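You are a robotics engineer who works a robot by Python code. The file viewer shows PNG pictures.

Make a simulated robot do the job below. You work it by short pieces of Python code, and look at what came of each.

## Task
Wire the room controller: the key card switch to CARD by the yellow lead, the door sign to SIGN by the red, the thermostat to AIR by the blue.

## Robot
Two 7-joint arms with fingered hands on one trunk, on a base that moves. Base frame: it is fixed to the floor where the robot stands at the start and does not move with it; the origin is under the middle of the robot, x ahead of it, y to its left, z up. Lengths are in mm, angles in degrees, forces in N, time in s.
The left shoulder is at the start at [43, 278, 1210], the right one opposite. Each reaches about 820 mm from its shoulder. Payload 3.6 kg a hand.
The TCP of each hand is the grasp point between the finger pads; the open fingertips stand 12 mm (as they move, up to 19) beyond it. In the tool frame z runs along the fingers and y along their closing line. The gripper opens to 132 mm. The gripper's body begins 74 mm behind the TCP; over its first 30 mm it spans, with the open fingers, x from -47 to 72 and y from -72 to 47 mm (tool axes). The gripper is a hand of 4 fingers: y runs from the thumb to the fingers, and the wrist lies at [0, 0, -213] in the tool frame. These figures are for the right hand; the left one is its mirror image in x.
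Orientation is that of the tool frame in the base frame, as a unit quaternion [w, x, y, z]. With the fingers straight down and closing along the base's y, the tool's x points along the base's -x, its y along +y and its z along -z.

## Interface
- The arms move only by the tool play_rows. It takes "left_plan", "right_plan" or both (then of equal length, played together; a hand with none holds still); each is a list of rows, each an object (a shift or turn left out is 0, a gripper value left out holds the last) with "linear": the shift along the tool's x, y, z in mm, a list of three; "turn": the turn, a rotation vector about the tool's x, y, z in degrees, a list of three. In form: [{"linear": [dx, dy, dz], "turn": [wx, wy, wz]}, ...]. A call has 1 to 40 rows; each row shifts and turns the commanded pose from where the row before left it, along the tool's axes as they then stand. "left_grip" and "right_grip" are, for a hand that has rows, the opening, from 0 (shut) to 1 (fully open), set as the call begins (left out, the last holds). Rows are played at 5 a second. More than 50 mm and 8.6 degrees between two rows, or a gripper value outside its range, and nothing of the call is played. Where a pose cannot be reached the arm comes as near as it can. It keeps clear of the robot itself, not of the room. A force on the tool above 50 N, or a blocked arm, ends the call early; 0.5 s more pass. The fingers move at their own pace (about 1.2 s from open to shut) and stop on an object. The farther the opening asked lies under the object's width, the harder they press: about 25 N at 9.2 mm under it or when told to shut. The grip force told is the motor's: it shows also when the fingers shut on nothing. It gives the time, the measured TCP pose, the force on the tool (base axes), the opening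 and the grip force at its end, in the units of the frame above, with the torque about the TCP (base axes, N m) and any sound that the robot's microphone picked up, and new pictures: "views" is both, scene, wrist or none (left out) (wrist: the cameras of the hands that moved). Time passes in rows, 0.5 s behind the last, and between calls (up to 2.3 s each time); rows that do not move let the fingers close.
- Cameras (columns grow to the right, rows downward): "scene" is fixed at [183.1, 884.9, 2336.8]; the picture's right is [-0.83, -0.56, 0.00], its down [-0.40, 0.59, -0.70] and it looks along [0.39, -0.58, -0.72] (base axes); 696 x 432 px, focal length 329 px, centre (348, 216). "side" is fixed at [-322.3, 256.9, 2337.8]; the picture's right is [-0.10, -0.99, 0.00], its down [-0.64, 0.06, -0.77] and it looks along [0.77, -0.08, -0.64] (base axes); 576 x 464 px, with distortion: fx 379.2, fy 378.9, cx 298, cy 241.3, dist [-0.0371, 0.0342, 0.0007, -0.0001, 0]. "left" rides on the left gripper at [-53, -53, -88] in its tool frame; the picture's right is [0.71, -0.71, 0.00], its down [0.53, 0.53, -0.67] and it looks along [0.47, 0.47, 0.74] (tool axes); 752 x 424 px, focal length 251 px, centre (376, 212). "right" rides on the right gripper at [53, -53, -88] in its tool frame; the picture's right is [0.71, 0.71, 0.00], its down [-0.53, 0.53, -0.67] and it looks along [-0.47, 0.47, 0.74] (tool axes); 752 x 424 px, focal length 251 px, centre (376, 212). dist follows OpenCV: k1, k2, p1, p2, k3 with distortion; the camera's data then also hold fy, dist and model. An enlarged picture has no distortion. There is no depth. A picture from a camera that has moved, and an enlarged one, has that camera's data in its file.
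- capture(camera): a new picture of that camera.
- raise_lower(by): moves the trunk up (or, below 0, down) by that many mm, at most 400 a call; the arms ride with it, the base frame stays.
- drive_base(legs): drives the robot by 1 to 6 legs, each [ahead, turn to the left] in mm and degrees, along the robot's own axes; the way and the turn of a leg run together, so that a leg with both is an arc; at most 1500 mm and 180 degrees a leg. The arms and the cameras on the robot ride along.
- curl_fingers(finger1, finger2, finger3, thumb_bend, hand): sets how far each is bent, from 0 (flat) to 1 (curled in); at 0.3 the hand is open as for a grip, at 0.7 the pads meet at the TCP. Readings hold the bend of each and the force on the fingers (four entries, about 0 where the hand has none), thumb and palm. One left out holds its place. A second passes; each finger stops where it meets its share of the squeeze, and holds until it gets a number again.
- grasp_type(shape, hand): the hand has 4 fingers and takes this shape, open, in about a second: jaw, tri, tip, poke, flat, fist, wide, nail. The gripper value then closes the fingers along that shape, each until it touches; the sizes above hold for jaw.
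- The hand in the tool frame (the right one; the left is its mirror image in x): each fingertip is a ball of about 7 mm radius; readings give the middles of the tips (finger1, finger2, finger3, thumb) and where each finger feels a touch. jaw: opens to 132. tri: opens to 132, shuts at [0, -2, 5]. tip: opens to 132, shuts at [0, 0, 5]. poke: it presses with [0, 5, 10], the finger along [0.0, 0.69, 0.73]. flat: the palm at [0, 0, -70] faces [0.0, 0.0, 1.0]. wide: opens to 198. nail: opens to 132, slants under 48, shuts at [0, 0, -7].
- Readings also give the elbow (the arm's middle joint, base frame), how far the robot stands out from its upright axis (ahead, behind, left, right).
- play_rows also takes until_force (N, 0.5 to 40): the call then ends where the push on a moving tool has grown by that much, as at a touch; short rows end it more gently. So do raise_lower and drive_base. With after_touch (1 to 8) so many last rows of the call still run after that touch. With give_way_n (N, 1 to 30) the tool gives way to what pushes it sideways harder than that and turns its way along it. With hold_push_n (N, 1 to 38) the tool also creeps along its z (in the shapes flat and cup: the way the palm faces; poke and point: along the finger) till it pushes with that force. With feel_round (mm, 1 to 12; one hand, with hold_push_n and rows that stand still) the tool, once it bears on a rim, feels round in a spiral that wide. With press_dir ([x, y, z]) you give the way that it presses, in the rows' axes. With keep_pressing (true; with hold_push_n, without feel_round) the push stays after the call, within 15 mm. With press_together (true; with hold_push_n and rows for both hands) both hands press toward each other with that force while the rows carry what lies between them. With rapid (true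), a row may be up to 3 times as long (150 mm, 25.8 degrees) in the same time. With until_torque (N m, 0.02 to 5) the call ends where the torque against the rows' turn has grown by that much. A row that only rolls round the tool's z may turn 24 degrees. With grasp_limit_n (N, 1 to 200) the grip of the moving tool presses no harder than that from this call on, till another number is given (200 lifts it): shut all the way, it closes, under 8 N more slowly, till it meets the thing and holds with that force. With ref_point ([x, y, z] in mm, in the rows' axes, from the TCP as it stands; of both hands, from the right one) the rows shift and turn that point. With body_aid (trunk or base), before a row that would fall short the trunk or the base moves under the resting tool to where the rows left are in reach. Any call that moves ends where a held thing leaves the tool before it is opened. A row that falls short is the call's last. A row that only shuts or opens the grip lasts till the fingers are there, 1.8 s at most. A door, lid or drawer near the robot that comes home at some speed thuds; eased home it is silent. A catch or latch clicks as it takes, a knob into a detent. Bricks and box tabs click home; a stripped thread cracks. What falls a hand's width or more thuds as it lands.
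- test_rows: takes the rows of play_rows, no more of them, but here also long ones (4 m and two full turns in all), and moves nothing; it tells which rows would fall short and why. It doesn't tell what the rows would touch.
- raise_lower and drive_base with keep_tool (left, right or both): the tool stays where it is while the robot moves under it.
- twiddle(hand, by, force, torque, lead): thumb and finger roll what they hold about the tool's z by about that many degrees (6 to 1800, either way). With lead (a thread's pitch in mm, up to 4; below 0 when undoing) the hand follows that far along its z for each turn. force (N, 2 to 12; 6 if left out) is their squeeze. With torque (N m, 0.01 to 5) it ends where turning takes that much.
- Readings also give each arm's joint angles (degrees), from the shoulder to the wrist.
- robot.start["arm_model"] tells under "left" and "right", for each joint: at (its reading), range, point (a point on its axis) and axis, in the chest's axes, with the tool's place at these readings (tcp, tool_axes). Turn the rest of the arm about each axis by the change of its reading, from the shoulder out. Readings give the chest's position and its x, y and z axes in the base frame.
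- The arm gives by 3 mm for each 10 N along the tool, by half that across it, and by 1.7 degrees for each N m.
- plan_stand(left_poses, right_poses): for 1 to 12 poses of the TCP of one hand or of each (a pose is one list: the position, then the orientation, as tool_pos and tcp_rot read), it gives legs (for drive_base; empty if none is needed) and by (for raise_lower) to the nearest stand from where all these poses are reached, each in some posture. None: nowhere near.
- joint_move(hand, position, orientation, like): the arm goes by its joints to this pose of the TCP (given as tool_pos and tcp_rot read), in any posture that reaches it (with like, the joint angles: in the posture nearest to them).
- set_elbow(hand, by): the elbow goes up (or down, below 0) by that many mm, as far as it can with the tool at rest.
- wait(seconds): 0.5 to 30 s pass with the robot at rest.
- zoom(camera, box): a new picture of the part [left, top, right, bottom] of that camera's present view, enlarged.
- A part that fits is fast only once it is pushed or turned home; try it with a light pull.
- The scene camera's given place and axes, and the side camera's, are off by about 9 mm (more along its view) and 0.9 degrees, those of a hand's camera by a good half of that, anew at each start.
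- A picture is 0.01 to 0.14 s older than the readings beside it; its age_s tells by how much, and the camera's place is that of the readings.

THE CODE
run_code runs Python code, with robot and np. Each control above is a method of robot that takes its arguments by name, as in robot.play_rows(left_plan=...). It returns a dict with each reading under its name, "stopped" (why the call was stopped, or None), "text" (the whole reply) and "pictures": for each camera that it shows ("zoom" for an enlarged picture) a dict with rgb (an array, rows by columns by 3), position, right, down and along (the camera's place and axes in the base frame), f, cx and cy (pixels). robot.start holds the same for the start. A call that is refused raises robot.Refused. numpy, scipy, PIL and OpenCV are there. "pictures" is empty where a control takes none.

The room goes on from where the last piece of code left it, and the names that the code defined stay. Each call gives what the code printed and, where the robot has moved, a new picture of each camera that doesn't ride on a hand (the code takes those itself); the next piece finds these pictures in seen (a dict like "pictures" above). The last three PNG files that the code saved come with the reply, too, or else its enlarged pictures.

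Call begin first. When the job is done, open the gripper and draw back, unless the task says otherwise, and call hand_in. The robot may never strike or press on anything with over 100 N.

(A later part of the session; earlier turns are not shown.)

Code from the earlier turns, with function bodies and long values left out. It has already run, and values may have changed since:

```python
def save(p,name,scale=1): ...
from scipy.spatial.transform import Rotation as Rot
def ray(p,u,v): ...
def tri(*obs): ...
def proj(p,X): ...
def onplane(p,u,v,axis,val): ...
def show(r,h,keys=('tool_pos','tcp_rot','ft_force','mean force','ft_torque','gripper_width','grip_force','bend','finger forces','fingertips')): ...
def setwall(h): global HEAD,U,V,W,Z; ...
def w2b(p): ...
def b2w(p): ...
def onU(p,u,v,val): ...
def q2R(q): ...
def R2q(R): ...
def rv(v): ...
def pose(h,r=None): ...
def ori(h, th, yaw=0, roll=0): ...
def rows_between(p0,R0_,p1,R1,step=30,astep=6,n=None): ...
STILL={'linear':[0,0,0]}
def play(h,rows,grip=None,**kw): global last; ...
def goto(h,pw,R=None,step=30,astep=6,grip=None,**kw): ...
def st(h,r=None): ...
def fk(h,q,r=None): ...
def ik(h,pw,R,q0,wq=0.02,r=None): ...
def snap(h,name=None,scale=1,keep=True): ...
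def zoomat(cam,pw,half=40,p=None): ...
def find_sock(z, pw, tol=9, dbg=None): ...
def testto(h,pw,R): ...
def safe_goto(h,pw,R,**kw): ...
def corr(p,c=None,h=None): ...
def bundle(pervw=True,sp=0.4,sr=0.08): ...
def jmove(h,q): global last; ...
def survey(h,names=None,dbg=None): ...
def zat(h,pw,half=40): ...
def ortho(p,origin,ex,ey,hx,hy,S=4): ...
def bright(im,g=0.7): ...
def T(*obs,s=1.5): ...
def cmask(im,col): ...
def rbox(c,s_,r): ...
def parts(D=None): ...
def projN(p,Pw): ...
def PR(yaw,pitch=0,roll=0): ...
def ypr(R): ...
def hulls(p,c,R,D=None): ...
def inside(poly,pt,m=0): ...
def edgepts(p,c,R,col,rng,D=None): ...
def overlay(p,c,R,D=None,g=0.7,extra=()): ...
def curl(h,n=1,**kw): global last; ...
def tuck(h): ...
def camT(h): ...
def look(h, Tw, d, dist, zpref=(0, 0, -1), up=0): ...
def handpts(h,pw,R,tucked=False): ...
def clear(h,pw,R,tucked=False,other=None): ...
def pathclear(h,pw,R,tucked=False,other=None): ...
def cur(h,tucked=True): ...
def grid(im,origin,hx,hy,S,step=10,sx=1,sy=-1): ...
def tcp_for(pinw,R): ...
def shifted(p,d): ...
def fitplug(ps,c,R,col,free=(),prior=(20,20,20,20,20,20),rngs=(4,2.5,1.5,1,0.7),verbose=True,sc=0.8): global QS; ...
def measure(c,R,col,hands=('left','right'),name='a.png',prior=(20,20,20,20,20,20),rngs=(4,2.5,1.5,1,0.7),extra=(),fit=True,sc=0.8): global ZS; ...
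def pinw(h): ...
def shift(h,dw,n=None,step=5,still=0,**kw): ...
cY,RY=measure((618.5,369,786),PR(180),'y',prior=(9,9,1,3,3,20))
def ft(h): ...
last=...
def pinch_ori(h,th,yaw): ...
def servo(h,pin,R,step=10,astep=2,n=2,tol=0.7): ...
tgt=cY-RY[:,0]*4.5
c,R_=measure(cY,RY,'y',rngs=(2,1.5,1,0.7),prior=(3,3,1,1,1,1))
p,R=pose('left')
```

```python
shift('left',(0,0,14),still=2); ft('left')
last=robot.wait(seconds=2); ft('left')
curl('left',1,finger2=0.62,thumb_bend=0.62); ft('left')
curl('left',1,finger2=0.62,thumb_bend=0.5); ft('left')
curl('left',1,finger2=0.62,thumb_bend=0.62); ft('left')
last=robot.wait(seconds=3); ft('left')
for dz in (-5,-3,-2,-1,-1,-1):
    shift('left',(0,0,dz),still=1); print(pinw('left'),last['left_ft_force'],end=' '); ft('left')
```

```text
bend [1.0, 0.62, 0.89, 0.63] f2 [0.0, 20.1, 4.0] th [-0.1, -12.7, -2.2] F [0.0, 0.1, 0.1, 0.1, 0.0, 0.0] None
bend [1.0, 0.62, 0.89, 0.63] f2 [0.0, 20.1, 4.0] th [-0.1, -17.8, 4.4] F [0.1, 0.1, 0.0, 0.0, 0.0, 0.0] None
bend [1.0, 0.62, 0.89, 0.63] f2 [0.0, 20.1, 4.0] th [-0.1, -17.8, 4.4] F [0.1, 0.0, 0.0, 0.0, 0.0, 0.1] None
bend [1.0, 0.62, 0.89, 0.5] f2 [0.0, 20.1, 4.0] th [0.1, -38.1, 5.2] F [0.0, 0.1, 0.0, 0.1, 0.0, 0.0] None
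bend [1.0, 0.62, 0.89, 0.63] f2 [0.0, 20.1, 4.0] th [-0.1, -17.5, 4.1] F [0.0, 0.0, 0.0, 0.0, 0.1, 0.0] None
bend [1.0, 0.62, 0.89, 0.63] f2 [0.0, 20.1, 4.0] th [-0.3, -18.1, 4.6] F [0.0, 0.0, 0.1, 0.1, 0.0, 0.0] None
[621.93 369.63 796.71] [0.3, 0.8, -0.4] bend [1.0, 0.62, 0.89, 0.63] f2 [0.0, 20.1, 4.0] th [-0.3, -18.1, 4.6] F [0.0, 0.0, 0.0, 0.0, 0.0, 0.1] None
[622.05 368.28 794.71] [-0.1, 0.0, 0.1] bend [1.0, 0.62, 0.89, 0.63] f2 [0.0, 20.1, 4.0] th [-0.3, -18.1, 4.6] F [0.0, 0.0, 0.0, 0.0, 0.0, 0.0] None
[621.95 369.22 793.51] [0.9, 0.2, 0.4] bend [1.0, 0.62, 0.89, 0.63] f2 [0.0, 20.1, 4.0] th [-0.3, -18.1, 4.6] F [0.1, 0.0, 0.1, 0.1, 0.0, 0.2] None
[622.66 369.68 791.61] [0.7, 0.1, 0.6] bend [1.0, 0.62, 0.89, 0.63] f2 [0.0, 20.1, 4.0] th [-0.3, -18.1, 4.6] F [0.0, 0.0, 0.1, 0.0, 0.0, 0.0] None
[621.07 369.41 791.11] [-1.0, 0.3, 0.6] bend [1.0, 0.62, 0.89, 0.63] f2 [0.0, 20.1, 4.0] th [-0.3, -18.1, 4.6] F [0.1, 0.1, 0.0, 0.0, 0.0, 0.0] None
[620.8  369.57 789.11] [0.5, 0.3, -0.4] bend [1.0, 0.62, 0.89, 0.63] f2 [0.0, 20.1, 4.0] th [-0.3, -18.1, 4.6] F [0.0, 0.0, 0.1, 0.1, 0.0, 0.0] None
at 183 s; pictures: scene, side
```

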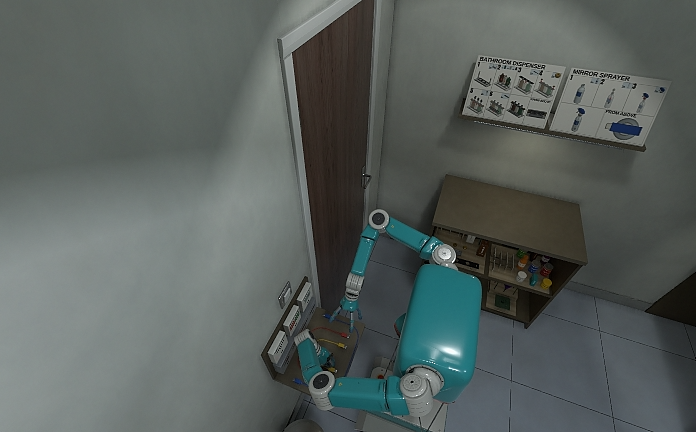

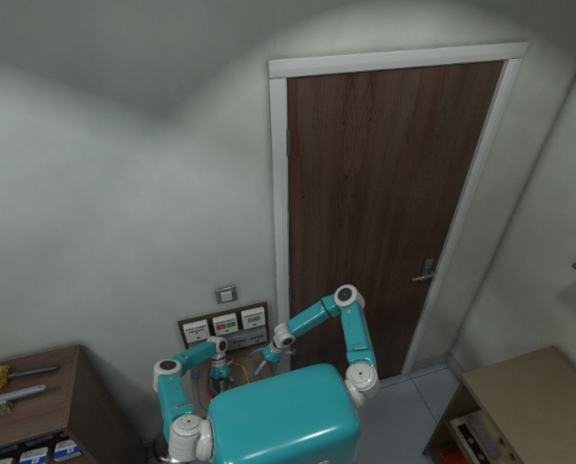

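```python
curl('left',1,finger2=0.65,thumb_bend=0.65); ft('left')
curl('left',1,finger2=0.8,thumb_bend=0.8); ft('left')
last=robot.wait(seconds=1.5); show(last,'left');ft('left')
c,R_=measure(cY,RY,'y',rngs=(3,2,1.5,1,0.7),prior=(3,3,2,10,5,5))
```

```text
bend [1.0, 0.64, 0.89, 0.66] f2 [0.5, 16.7, 5.6] th [-0.2, -12.6, 4.0] F [0.0, 0.2, 0.0, 0.0, 0.1, 0.1] None
bend [1.0, 0.61, 0.89, 0.75] f2 [-0.2, 19.7, 7.3] th [-0.1, -2.4, 3.1] F [0.1, 12.0, 0.0, 0.1, 13.6, 0.0] [None, [-0.2, 16.4, 6.1], None, [-0.7, 1.1, 3.8]]
t 186.0 stopped None
  tool_pos: [533.4, 490.4, 794.6] | tcp_rot: [-0.292, -0.098, 0.951, 0.001] | ft_force: [0.1, -0.2, 3.2] | mean force: [0.01, -1.14, 2.75] | ft_torque: [0.06, 0.02, -0.01] | gripper_width: 32.2 | grip_force: 12.4 | bend: [1.0, 0.61, 0.89, 0.75] | finger forces: [0.1, 11.4, 0.0, 0.1, 13.0, 0.0] | fingertips: [[17.0, -0.4, -41.4], [-0.2, 19.7, 7.3], [-10.6, -0.3, -22.1], [-0.1, -2.4, 3.1]]
bend [1.0, 0.61, 0.89, 0.75] f2 [-0.2, 19.7, 7.3] th [-0.1, -2.4, 3.1] F [0.1, 11.4, 0.0, 0.1, 13.0, 0.0] [None, [0.3, 15.9, 5.7], None, [0.2, -0.3, 5.0]]
plug c [619.58 371.37 788.34] ypr [-177.09   -1.95   -8.61] n [5, 61] res 0.09 sd [0.76 1.75 1.06 2.78 1.78 2.56] camshift [-0.12 -0.27 -0.3  -0.13  0.02 -0.04] {}
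at 186 s; pictures: scene, side, a.png
```

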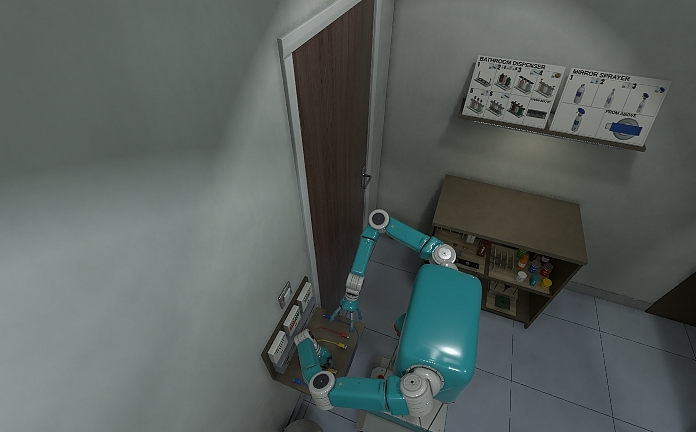

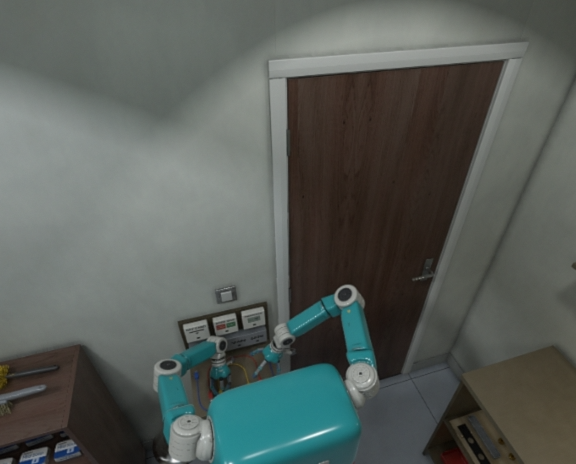

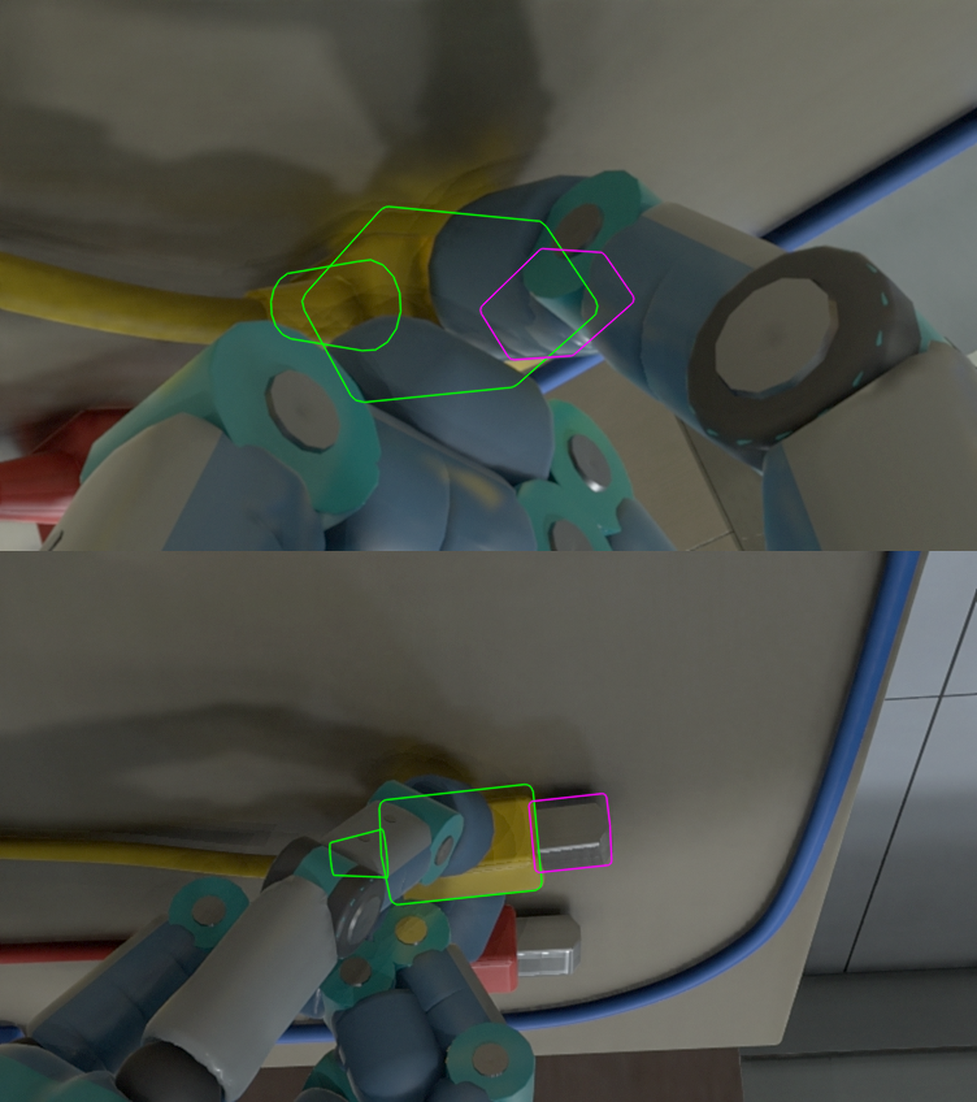

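```python
for b in (0.76,0.73,0.71):
    curl('left',1,thumb_bend=b); last=robot.wait(seconds=0.7); print(b,last['left_mean force'],end=' ');ft('left')
c,R_=measure(cY,RY,'y',rngs=(3,2,1.5,1,0.7),prior=(3,3,2,10,5,5))
```

```text
0.76 [0.24, -1.14, 2.76] bend [1.0, 0.61, 0.89, 0.77] f2 [-0.2, 19.7, 7.3] th [-0.5, -2.9, 4.2] F [0.0, 13.1, 0.1, 0.1, 14.6, 0.0] [None, [0.0, 15.8, 6.5], None, [-1.1, -0.3, 3.9]]
0.73 [0.17, -0.13, 3.06] bend [1.0, 0.61, 0.89, 0.7] f2 [-0.3, 20.8, 7.9] th [0.0, -11.7, 6.8] F [0.1, 1.9, 0.0, 0.0, 0.7, 0.0] [None, [-3.2, 20.2, 16.4], None, [-3.9, -11.9, 13.8]]
0.71 [0.21, -1.13, 3.5] bend [1.0, 0.57, 0.89, 0.75] f2 [0.4, 26.2, 9.6] th [-0.1, 3.3, -6.7] F [0.0, 7.0, 0.1, 0.0, 5.3, 0.1] [None, [-2.3, 24.7, 11.7], None, [-0.2, 4.1, -5.1]]
plug c [620.03 370.47 786.94] ypr [-178.13   -2.26   -4.99] n [7, 1] res 0.05 sd [0.95 1.2  1.46 9.58 3.95 3.13] camshift [ 0.05 -0.03 -0.16 -0.22 -0.01 -0.  ] {}
at 192 s; pictures: scene, side, a.png
```

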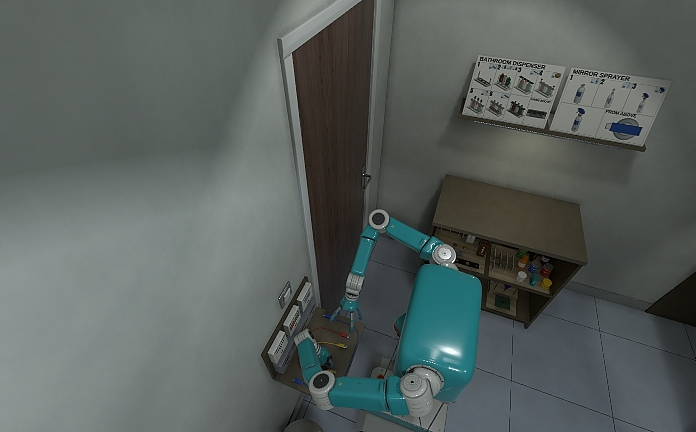

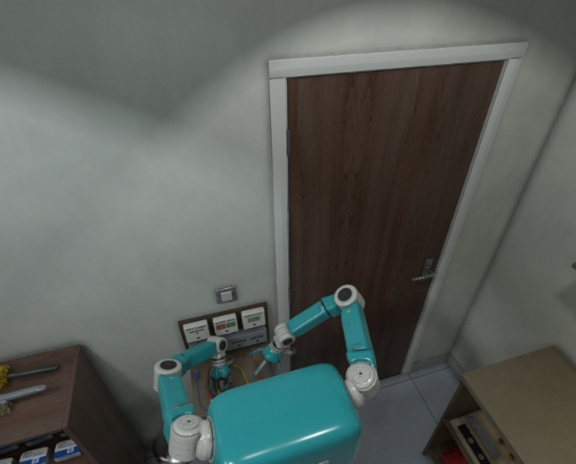

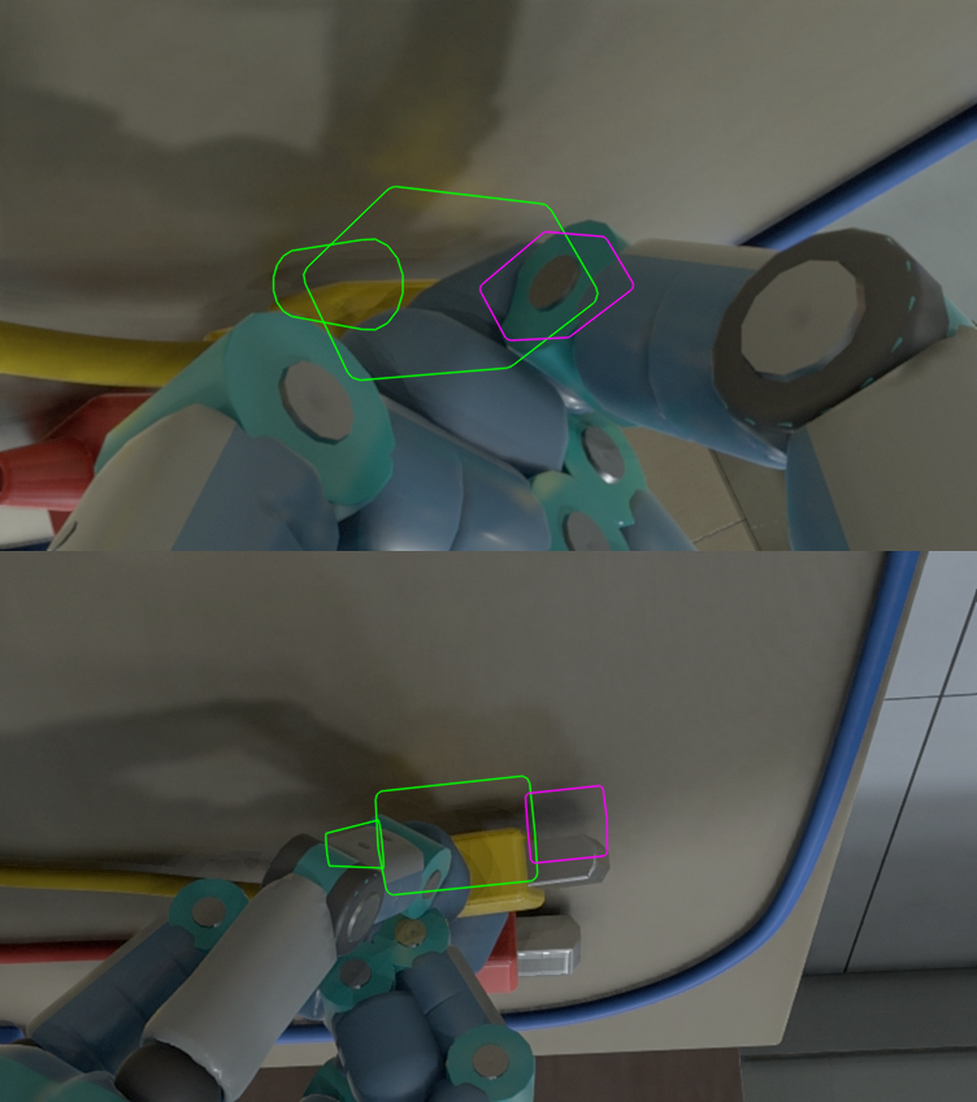

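```python
curl('left',1,finger2=0.52,thumb_bend=0.58); ft('left')
shift('left',(0,0,25),still=2); last=robot.wait(seconds=2); ft('left')
cY,RY=measure((618,378,786),PR(180),'y',prior=(9,9,1,30,3,20),rngs=(6,4,2.5,1.5,1,0.7))
save(corr(snap('right',keep=False)),'b.png',1.5)
```

```text
bend [1.0, 0.52, 0.89, 0.59] f2 [0.0, 34.1, 6.2] th [0.0, -20.5, -3.0] F [0.0, 0.0, 0.0, 0.0, 0.0, 0.0] None
bend [1.0, 0.52, 0.89, 0.58] f2 [0.3, 36.0, 4.3] th [0.0, -23.4, 2.7] F [0.1, 0.0, 0.1, 0.0, 0.0, 0.1] None
plug c [618.18 380.03 785.92] ypr [-176.64   -0.54    0.32] n [92, 64] res 0.04 sd [0.59 0.75 0.54 0.66 0.41 0.55] camshift [ 0.49  0.19  0.08 -0.49 -0.21 -0.03] {}
at 197 s; pictures: scene, side, a.png, b.png
```

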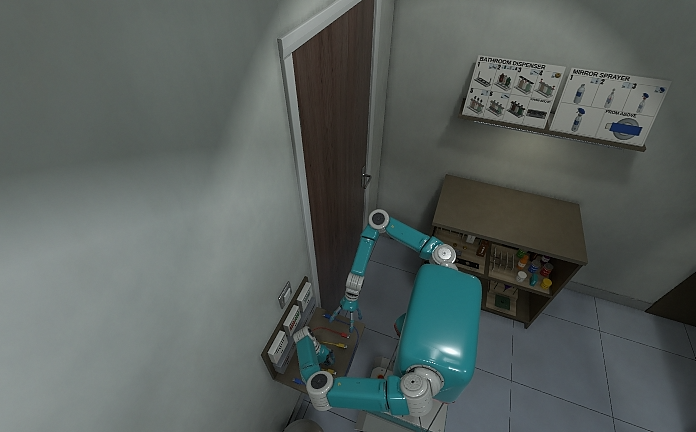

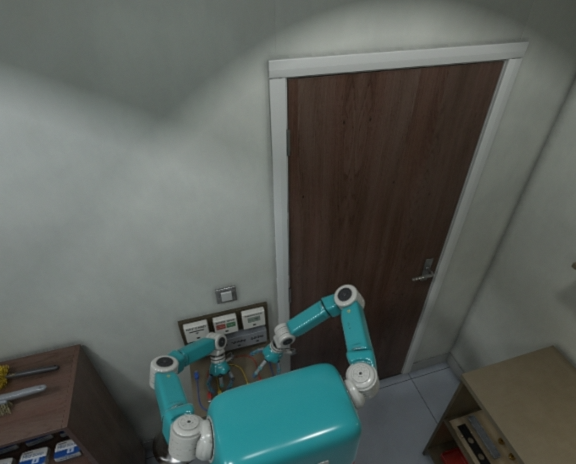

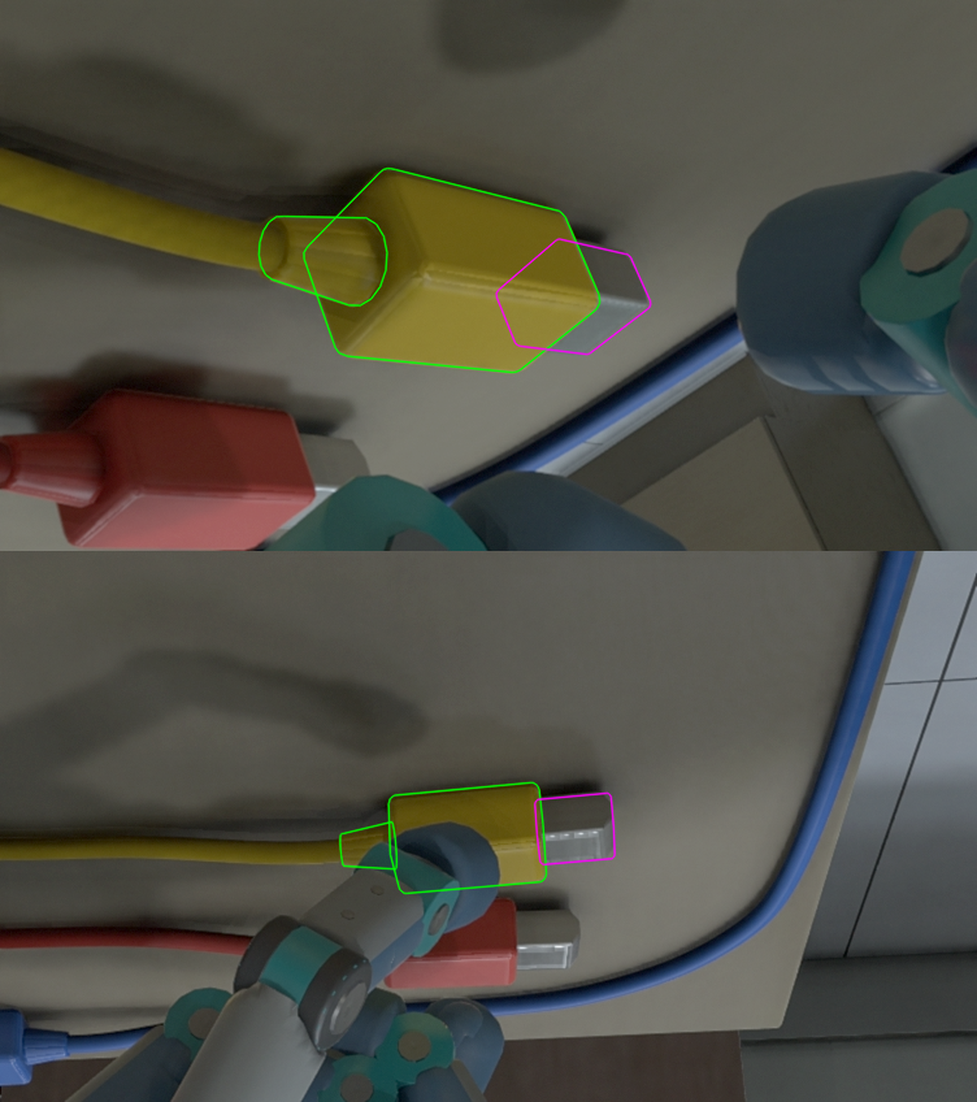

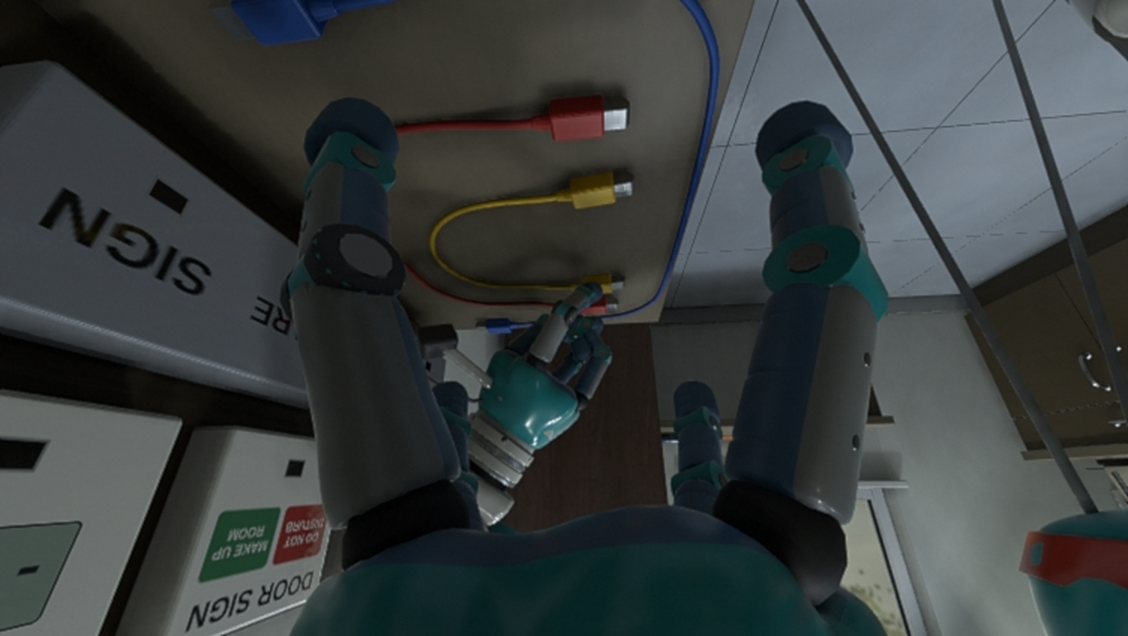

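```python
def tips(h): print('bend',last[h+'_bend'],'tips',last[h+'_fingertips'],'F',last[h+'_finger forces'],last.get(h+'_touch'))
safe_goto('left',(640,420,930),ori('left',0,180)); st('left')
curl('left',2,finger2=0.3,thumb_bend=0.3); curl('left',2,finger3=0.3); curl('left',3,finger1=0.3); tips('left')
curl('left',3,thumb_bend=1.0); tips('left')
curl('left',3,finger2=0.95); tips('left')
for b in (0.5,0.55,0.6,0.63,0.66,0.68,0.70,0.75,0.62):
    curl('left',1,finger1=b,finger3=b);last=robot.wait(seconds=0.7);print(b,end=' ');tips('left')
save(corr(snap('left',keep=False)),'a.png',1.5)
```

```text
left t 198.5 w [637.96 417.73 929.  ] z [ 0. -0. -1.] x [-1. -0. -0.] F [-0.1   0.02 -0.1 ] J [ 79.  59. -86. 114.  86. -74. 160.] elb [ 517.  668. 1228.]
bend [0.31, 0.3, 0.3, 0.31] tips [[-72.1, -0.5, 4.9], [0.2, 71.7, 5.7], [72.2, 0.0, 5.4], [0.0, -71.2, 4.0]] F [0.1, 0.0, 0.0, 0.0, 0.0, 0.1] None
bend [0.3, 0.3, 0.3, 1.0] tips [[-73.4, 0.8, 5.0], [0.2, 71.7, 5.7], [72.2, 0.0, 5.4], [0.1, 22.1, -35.7]] F [0.1, 0.0, 0.0, 0.0, 0.0, 0.0] None
bend [0.3, 0.85, 0.3, 1.0] tips [[-73.4, 0.8, 5.0], [0.0, -6.4, -18.0], [72.2, 0.0, 5.4], [0.0, 21.3, -35.3]] F [0.0, 0.0, 0.1, 0.0, 0.1, 0.0] None
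0.5 bend [0.5, 0.86, 0.49, 1.0] tips [[-39.9, 0.4, 5.1], [-0.2, -6.9, -20.0], [40.3, 0.0, 5.1], [-0.4, 23.1, -37.4]] F [0.0, 0.0, 0.0, 0.0, 0.1, 0.1] None
0.55 bend [0.55, 0.86, 0.55, 1.0] tips [[-32.1, 0.2, 4.8], [-0.2, -6.9, -20.0], [31.4, 0.1, 4.4], [-0.2, 22.0, -37.3]] F [0.0, 0.0, 0.1, 0.1, 0.0, 0.1] None
0.6 bend [0.6, 0.86, 0.6, 1.0] tips [[-22.5, 0.6, 5.2], [0.2, -7.2, -19.6], [23.8, -0.2, 5.0], [0.1, 23.2, -36.9]] F [0.0, 0.0, 0.0, 0.1, 0.1, 0.0] None
0.63 bend [0.63, 0.86, 0.63, 1.0] tips [[-17.9, 0.4, 5.7], [0.2, -6.5, -18.3], [17.9, -0.3, 5.7], [0.1, 23.2, -36.9]] F [0.1, 0.0, 0.0, 0.0, 0.1, 0.0] None
0.66 bend [0.66, 0.86, 0.66, 1.0] tips [[-13.5, -0.4, 5.0], [0.1, -5.7, -18.4], [14.1, -0.7, 5.0], [0.1, 23.2, -36.9]] F [0.0, 0.1, 0.0, 0.0, 0.0, 0.0] None
0.68 bend [0.68, 0.86, 0.68, 1.0] tips [[-10.2, -0.3, 4.5], [0.1, -5.7, -18.4], [9.8, -0.4, 5.4], [0.1, 23.2, -36.9]] F [0.0, 0.0, 0.0, 0.0, 0.0, 0.0] None
0.7 bend [0.7, 0.86, 0.7, 1.0] tips [[-7.5, 0.0, 5.8], [-0.2, -5.7, -20.4], [6.5, 0.2, 4.9], [0.1, 23.2, -36.9]] F [0.0, 0.1, 0.0, 0.0, 0.0, 0.0] None
0.75 bend [0.72, 0.86, 0.71, 1.0] tips [[-4.1, 0.5, 2.8], [0.1, -7.1, -20.0], [5.1, 0.1, 3.2], [0.8, 21.1, -36.5]] F [0.1, 0.1, 0.0, 0.0, 0.1, 0.1] None
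0.62 bend [0.62, 0.86, 0.62, 1.0] tips [[-20.2, -0.2, 4.4], [0.1, -7.1, -20.0], [19.5, -0.6, 5.2], [-0.4, 21.9, -37.4]] F [0.0, 0.0, 0.0, 0.1, 0.0, 0.0] None
at 230 s; pictures: scene, side, a.png
```

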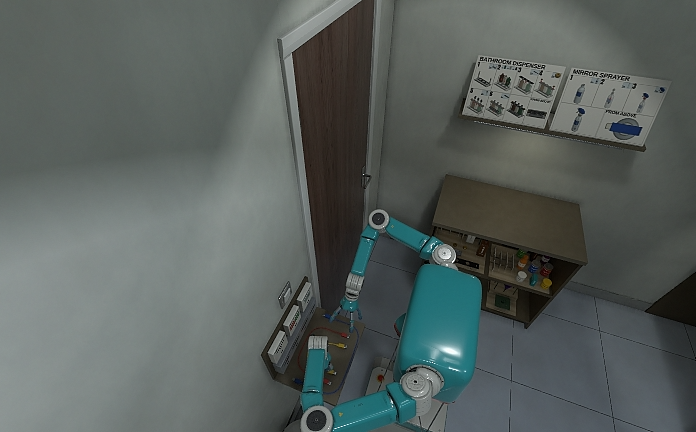

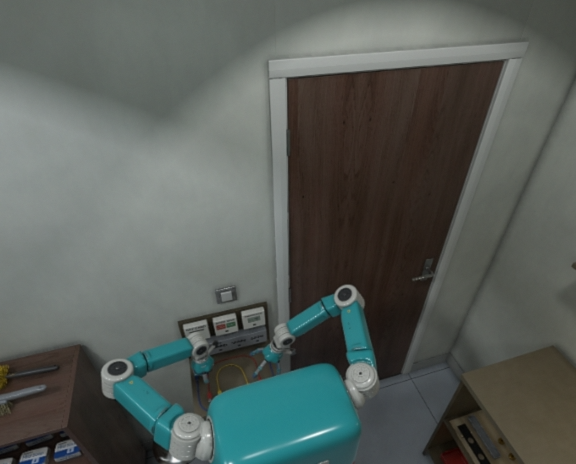

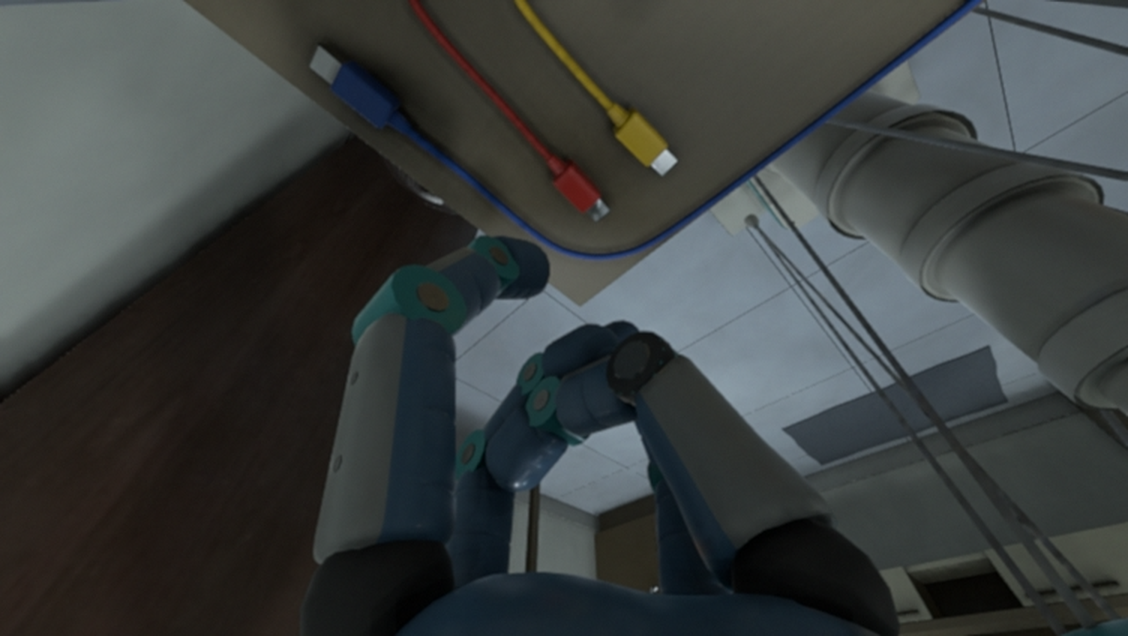

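```python
def ori2(th,yaw=0,roll=0):
    t=np.radians(th); z=np.array([np.sin(t),0,-np.cos(t)]); y=np.array([np.cos(t),0,np.sin(t)])
    return W@rv([0,0,yaw])@rv([roll,0,0])@np.c_[np.cross(y,z),y,z]
PIN=np.array([0,0,5.0])
def handpts(h,pw,R,tucked=False):
    s_=1 if h=='right' else -1
    L=[((0,0,-95),50),((0,0,-150),42),((0,0,-213),58),(camT(h)[0]+np.array([5*s_,-5,-8]),22)]
    for dx,dy in((1,0),(-1,0),(0,1),(0,-1)):
        if tucked: L+=[((dx*48,dy*32,-33 if dy else -25),9)]+([((dx*20,0,5),8)] if dx else [])
        else: L+=[((dx*73,dy*73,5),9),((dx*62,dy*62,-40),11)]
    Rw=W.T@R; return [(np.array(pw)+Rw@np.array(p,float),r_) for p,r_ in L]
play('left',[{'turn':[0,0,15]}]*18+[STILL]*2); st('left')
R=ori2(34,183.4); tgt=cY-RY[:,0]*4.5
for pin,Rr in [([tgt[0],tgt[1],860],ori2(25,183.4)),([tgt[0],tgt[1],815],R)]:
    pw=tcp_for(pin,Rr); pc=pathclear('left',pw,Rr,True,cur('right',False)); print(pc)
    if min(pc.values())<5 or not safe_goto('left',pw,Rr,step=15,astep=4): break
    st('left')
play('left',[STILL]*3); print(pinw('left'))
cY,RY=measure(cY,RY,'y',prior=(9,9,1,3,3,20))
```

```text
left t 234.3 w [639.74 420.31 929.8 ] z [-0.  0. -1.] x [-0. -1. -0.] F [-0.03 -0.12  0.04] J [  79.   59.  -88.  113.   85.  -72. -110.] elb [ 520.  664. 1235.]
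{'dev': 47, 'board': 66, 'ctrl': 68}
left t 236.2 w [624.85 379.83 864.4 ] z [-0.42 -0.02 -0.91] x [ 0.06 -1.   -0.  ] F [-0.84  0.38  0.4 ] J [  72.   41.  -88.   86.  104.  -81. -124.] elb [ 551.  599. 1170.]
{'dev': 12, 'shelf': 28, 'board': 36}
left t 237.4 w [624.81 379.63 818.  ] z [-0.56 -0.04 -0.83] x [ 0.06 -1.    0.  ] F [-0.11  0.43 -0.5 ] J [  67.   32.  -88.   68.  108.  -86. -134.] elb [ 551.  562. 1127.]
[622.39 378.86 814.26]
plug c [618.15 379.11 786.45] ypr [-175.22    0.21    0.25] n [95, 76] res 0.03 sd [0.58 0.7  0.52 0.58 0.18 0.21] camshift [ 0.43  0.19 -0.37 -0.43 -0.18  0.03] {}
at 238 s; pictures: scene, side, a.png
```

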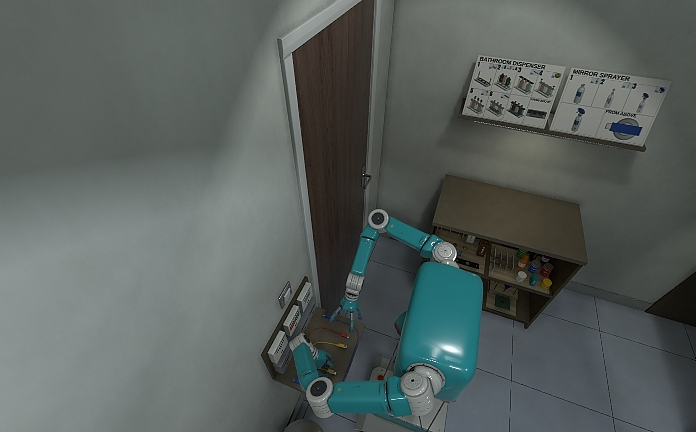

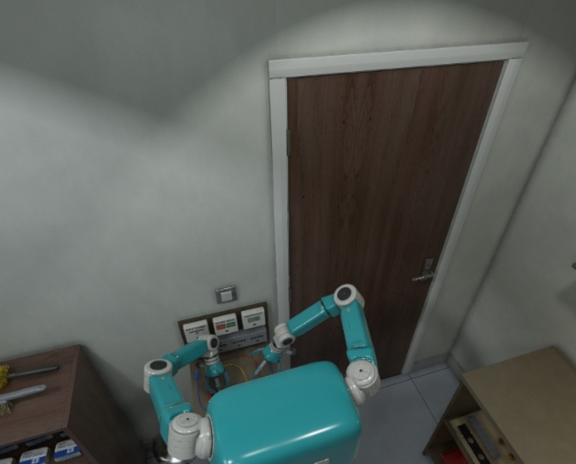

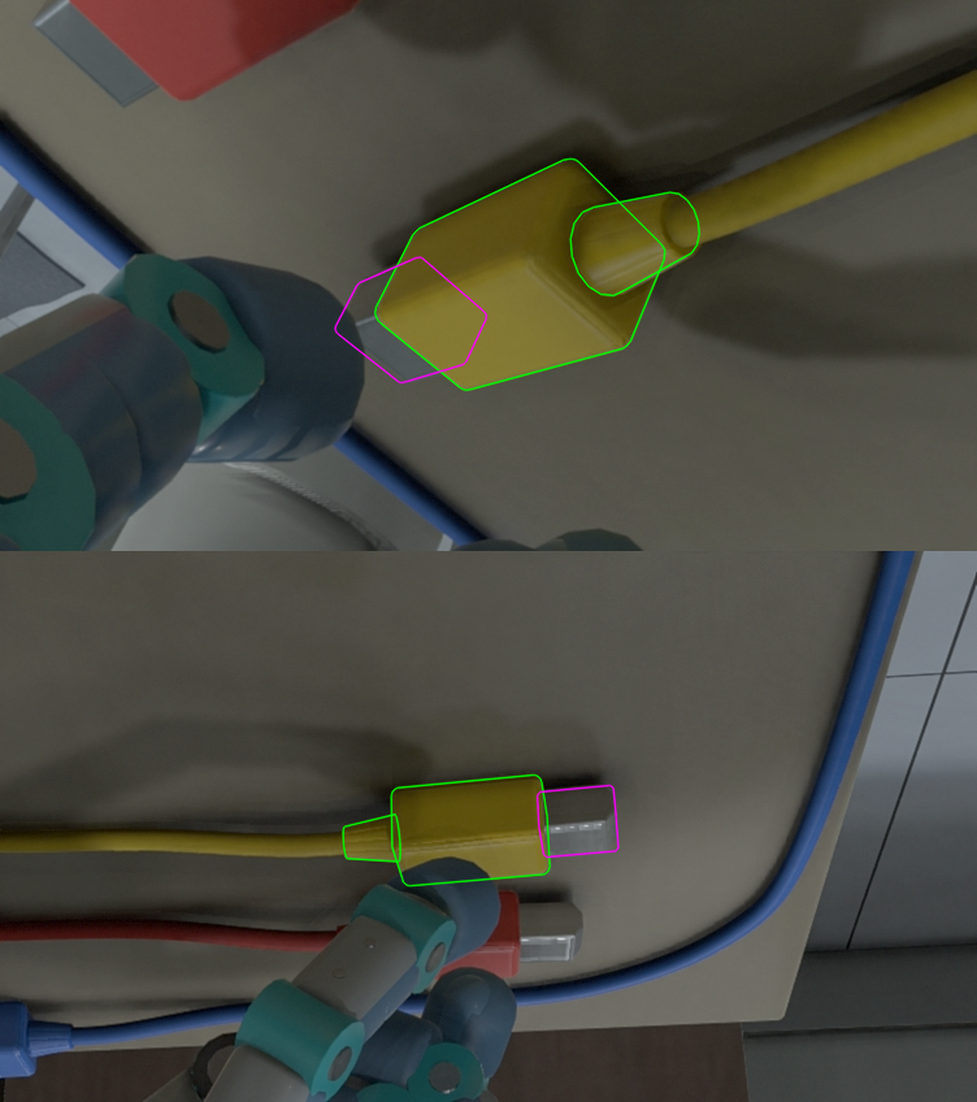

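```python
def tp(h): 
    f=last[h+'_fingertips'];print('pin',pinw(h),'F',b2w(last.get(h+'_mean force',last[h+'_ft_force'])),'f1',f[0],'f3',f[2],'ff',last[h+'_finger forces'],last.get(h+'_touch'))
curl('left',1,finger1=0.64,finger3=0.64)
R=ori2(34,184.5); tgt=cY-RY[:,0]*4.5
servo('left',[tgt[0],379.8,801],R); tp('left')
for dz in (-3,-3,-2,-1.2,-1.2):
    shift('left',(0,0,dz),still=2); tp('left')
    if max(last['left_finger forces'])>0.5: break
c,R_=measure(cY,RY,'y',rngs=(2,1.5,1,0.7),prior=(3,3,1,1,1,1))
p,R=pose('left'); print('plug centre in tool',R.T@(w2b(c)-p))
```

```text
pin [622.58 380.02 799.64] want [622.63 379.8  801.  ]
pin [622.58 380.02 799.64] F [-0.13 -0.05  0.19] f1 [-17.4, 0.0, 4.8] f3 [16.9, -0.1, 5.5] ff [0.0, 0.0, 0.0, 0.1, 0.0, 0.0] None
pin [622.54 381.26 796.84] F [-0.04  0.3   0.18] f1 [-17.4, 0.0, 4.8] f3 [16.9, -0.1, 5.5] ff [0.0, 0.0, 0.0, 0.0, 0.0, 0.0] None
pin [622.18 381.03 793.54] F [ 0.58  0.08 -0.09] f1 [-17.4, 0.0, 4.8] f3 [16.9, -0.1, 5.5] ff [0.0, 0.0, 0.1, 0.0, 0.1, 0.0] None
pin [622.51 383.51 791.34] F [-0.08 -0.15 -0.02] f1 [-17.4, 0.0, 4.8] f3 [16.9, -0.1, 5.5] ff [0.0, 0.0, 0.1, 0.0, 0.1, 0.1] None
pin [622.62 381.14 790.04] F [-0.09  0.19  0.33] f1 [-17.4, 0.0, 4.8] f3 [16.9, -0.1, 5.5] ff [0.0, 0.1, 0.0, 0.1, 0.0, 0.1] None
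pin [622.83 381.19 787.94] F [-0.25 -0.25  0.72] f1 [-16.6, -0.3, 4.6] f3 [16.9, -0.1, 5.5] ff [0.2, 0.0, 0.7, 0.1, 0.0, 0.0] [None, None, [16.0, -3.9, 12.9], None]
plug c [618.45 380.58 786.34] ypr [-174.9    -0.05   -0.17] n [34, 48] res 0.05 sd [0.61 0.73 0.53 0.64 0.29 0.41] camshift [ 0.01 -0.53 -0.17 -0.03  0.43  0.24] {}
plug centre in tool [0.28 2.79 8.78]
at 245 s; pictures: scene, side, a.png
```

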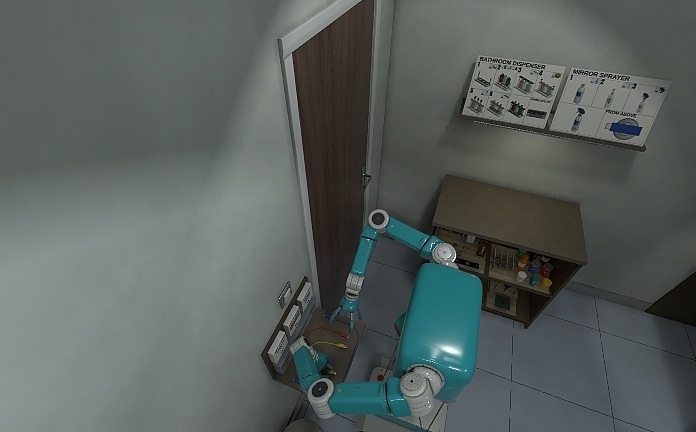

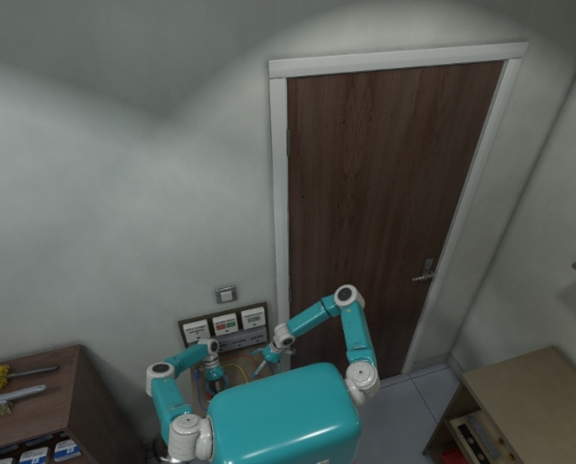

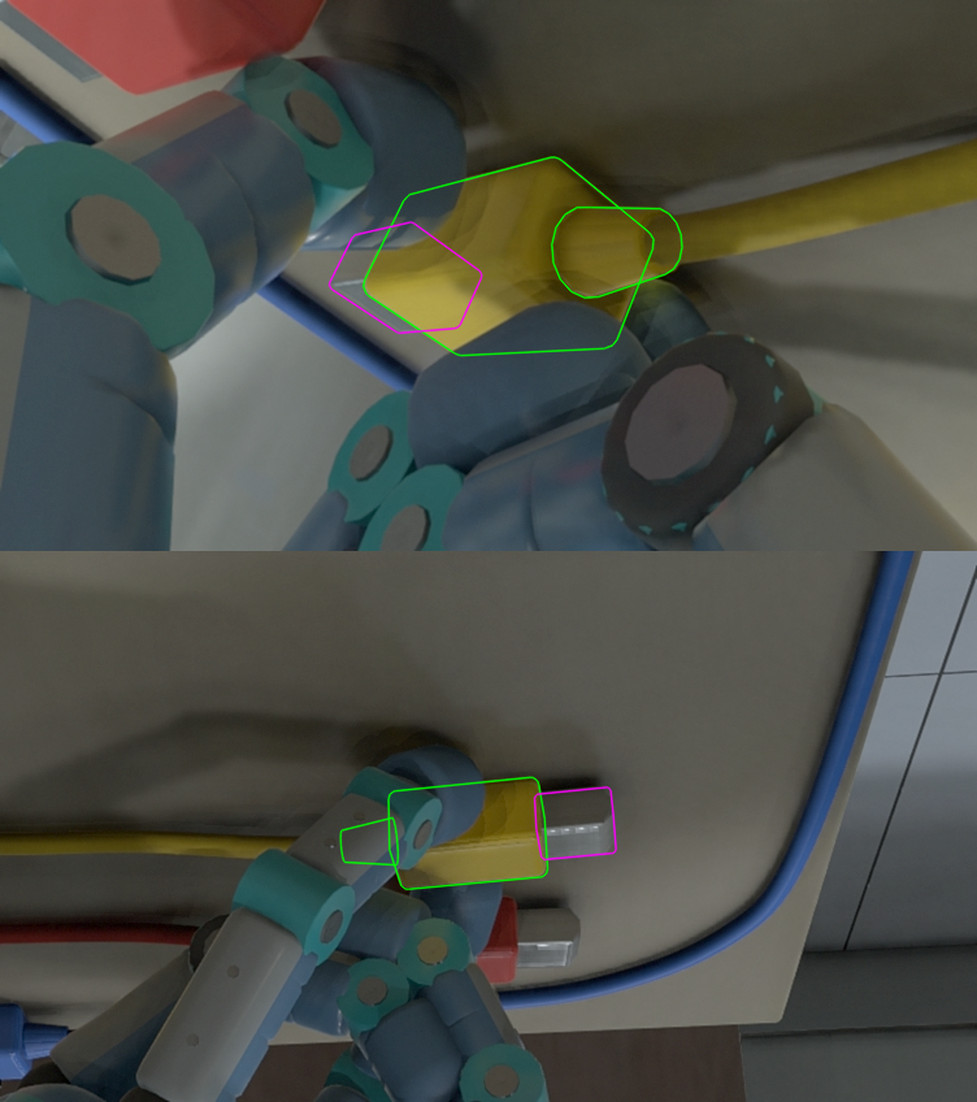

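```python
shift('left',(0,0,1.3),still=2); tp('left')
curl('left',1,finger1=0.66,finger3=0.66); tp('left')
curl('left',1,finger1=0.8,finger3=0.8); tp('left')
last=robot.wait(seconds=1.0); tp('left'); print(last['left_bend'],last['left_grip_force'])
c,R_=measure(cY,RY,'y',rngs=(3,2,1.5,1,0.7),prior=(3,3,2,10,5,5))
p,R=pose('left'); print('plug centre in tool',R.T@(w2b(c)-p))
```

```text
pin [622.67 380.92 788.04] F [0.23 0.11 0.  ] f1 [-16.6, -0.3, 4.6] f3 [16.9, -0.1, 5.5] ff [0.1, 0.0, 0.1, 0.0, 0.1, 0.0] None
pin [622.79 381.01 788.44] F [ 0.07 -0.01  0.43] f1 [-14.8, 0.1, 5.6] f3 [12.9, 0.4, 5.0] ff [2.3, 0.0, 1.6, 0.1, 0.1, 0.0] [[-9.6, -1.0, 7.8], None, [7.8, -0.3, 5.2], None]
pin [622.67 380.92 788.04] F [-0.14 -0.1   0.88] f1 [-12.1, 0.6, 5.3] f3 [11.1, -0.1, 4.5] ff [8.2, 0.1, 7.8, 0.0, 0.0, 0.1] [[-8.2, 0.7, 5.4], None, [8.4, 0.2, 4.8], None]
pin [622.67 380.92 788.14] F [-0.26  0.17  0.2 ] f1 [-12.1, 0.6, 5.3] f3 [11.1, -0.1, 4.5] ff [8.2, 0.0, 7.8, 0.0, 0.1, 0.0] [[-8.2, 0.7, 5.1], None, [7.6, 0.0, 4.9], None]
[0.67, 0.86, 0.67, 1.0] 8.1
plug c [618.54 381.49 786.7 ] ypr [-173.92   -0.08    1.16] n [37, 47] res 0.06 sd [0.6  0.76 0.6  0.82 0.33 0.54] camshift [ 0.34 -0.54 -0.17 -0.36  0.37  0.13] {}
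plug centre in tool [-0.88  2.6   8.46]
at 250 s; pictures: scene, side, a.png
```

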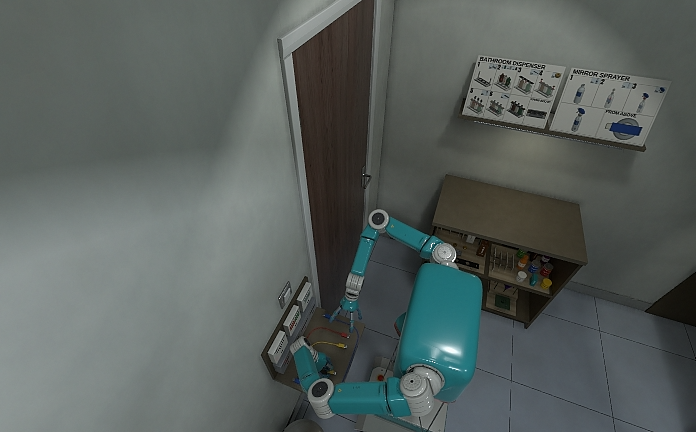

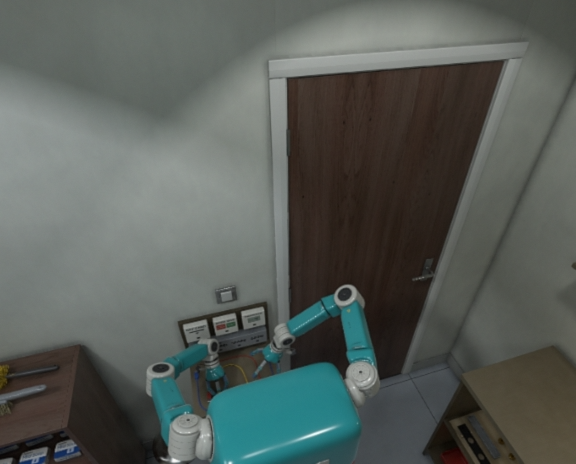

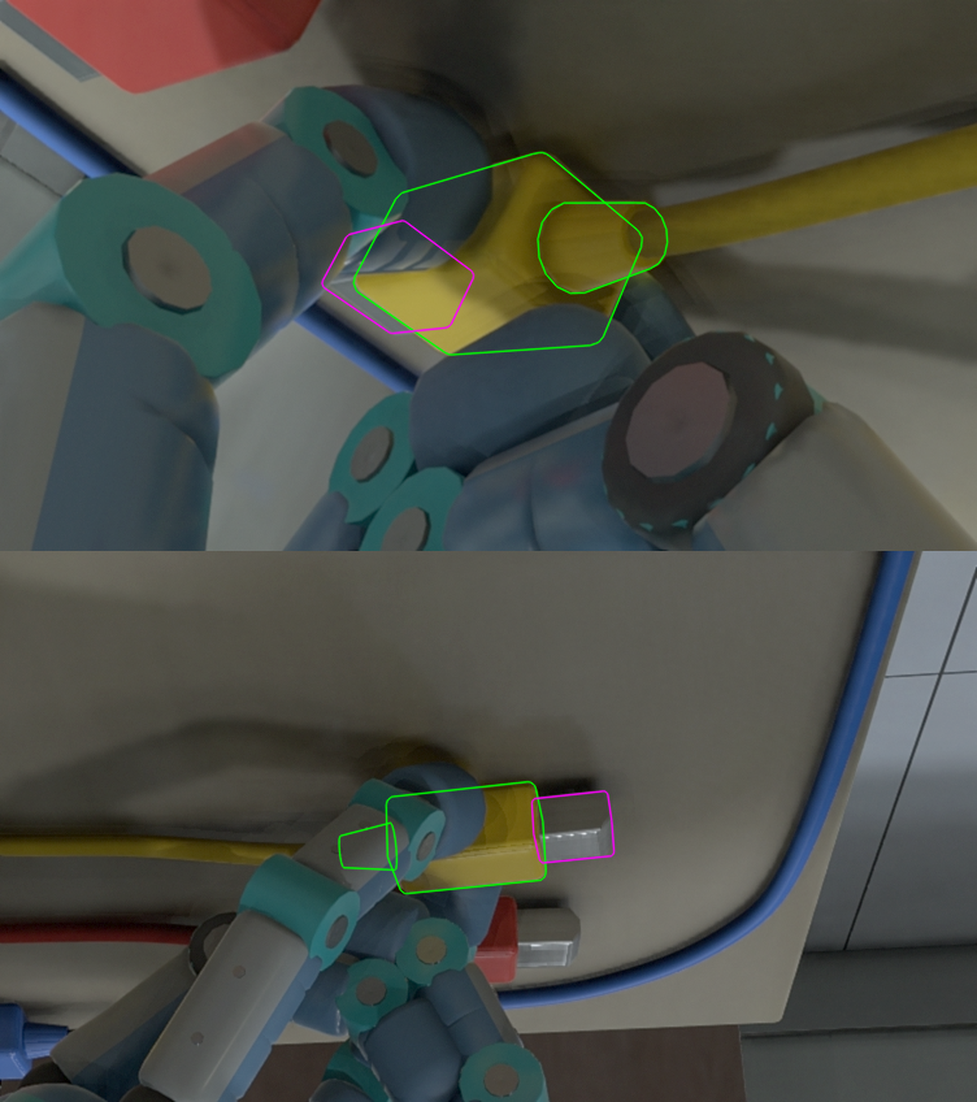

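```python
def inhand(h,c,R):
    p,Rt=pose(h);return Rt.T@(w2b(c)-p),Rt.T@W@R
def fromhand(h,G):
    p,Rt=pose(h);return b2w(p+Rt@G[0]),W.T@Rt@G[1]
def gprint(G):
    # plug's pose in the tool: centre, and tilt (hand against plug), yaw, roll
    E=G[1].T@(W.T@ori2(0,0)).T; e=Rot.from_matrix(G[1].T@(W.T@ori2(34,0)).T).as_euler('ZYX',degrees=True)
    print('in hand',G[0],'tilt',round(34-e[1],1),'yaw',round(-e[0],1),'roll',round(-e[2],1))
G=inhand('left',c,R_); gprint(G)
shift('left',(0,0,40),step=5,still=3); tp('left')
c,R_=measure(*fromhand('left',G),'y',rngs=(3,2,1.5,1,0.7),prior=(3,3,3,10,10,10)); G=inhand('left',c,R_); gprint(G)
save(np.rot90(corr(snap('right',keep=False))['rgb'],2),'b.png',1.5)
def scn(name='c.png',box=[255,295,385,410]): save(bright(robot.zoom(camera='scene',box=box)['pictures']['zoom']['rgb'],0.8),name,1.5)
scn()
```

```text
in hand [-0.88  2.6   8.46] tilt 33.8 yaw 1.7 roll 1.1
pin [622.01 381.17 831.84] F [-0.21  0.04 -0.24] f1 [-12.1, 0.6, 5.3] f3 [11.1, -0.1, 4.5] ff [7.7, 0.1, 7.8, 0.0, 0.1, 0.1] [[-8.5, -0.8, 5.3], None, [8.7, -0.4, 5.9], None]
plug c [617.98 380.79 829.07] ypr [-174.44    1.33    1.33] n [44, 39] res 0.06 sd [0.6  0.79 0.6  0.66 0.36 0.59] camshift [ 0.58  0.06  0.44 -0.59  0.01 -0.35] {}
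in hand [0.07 1.84 9.55] tilt 32.4 yaw 1.2 roll 1.3
at 252 s; pictures: scene, side, a.png, b.png, c.png
```

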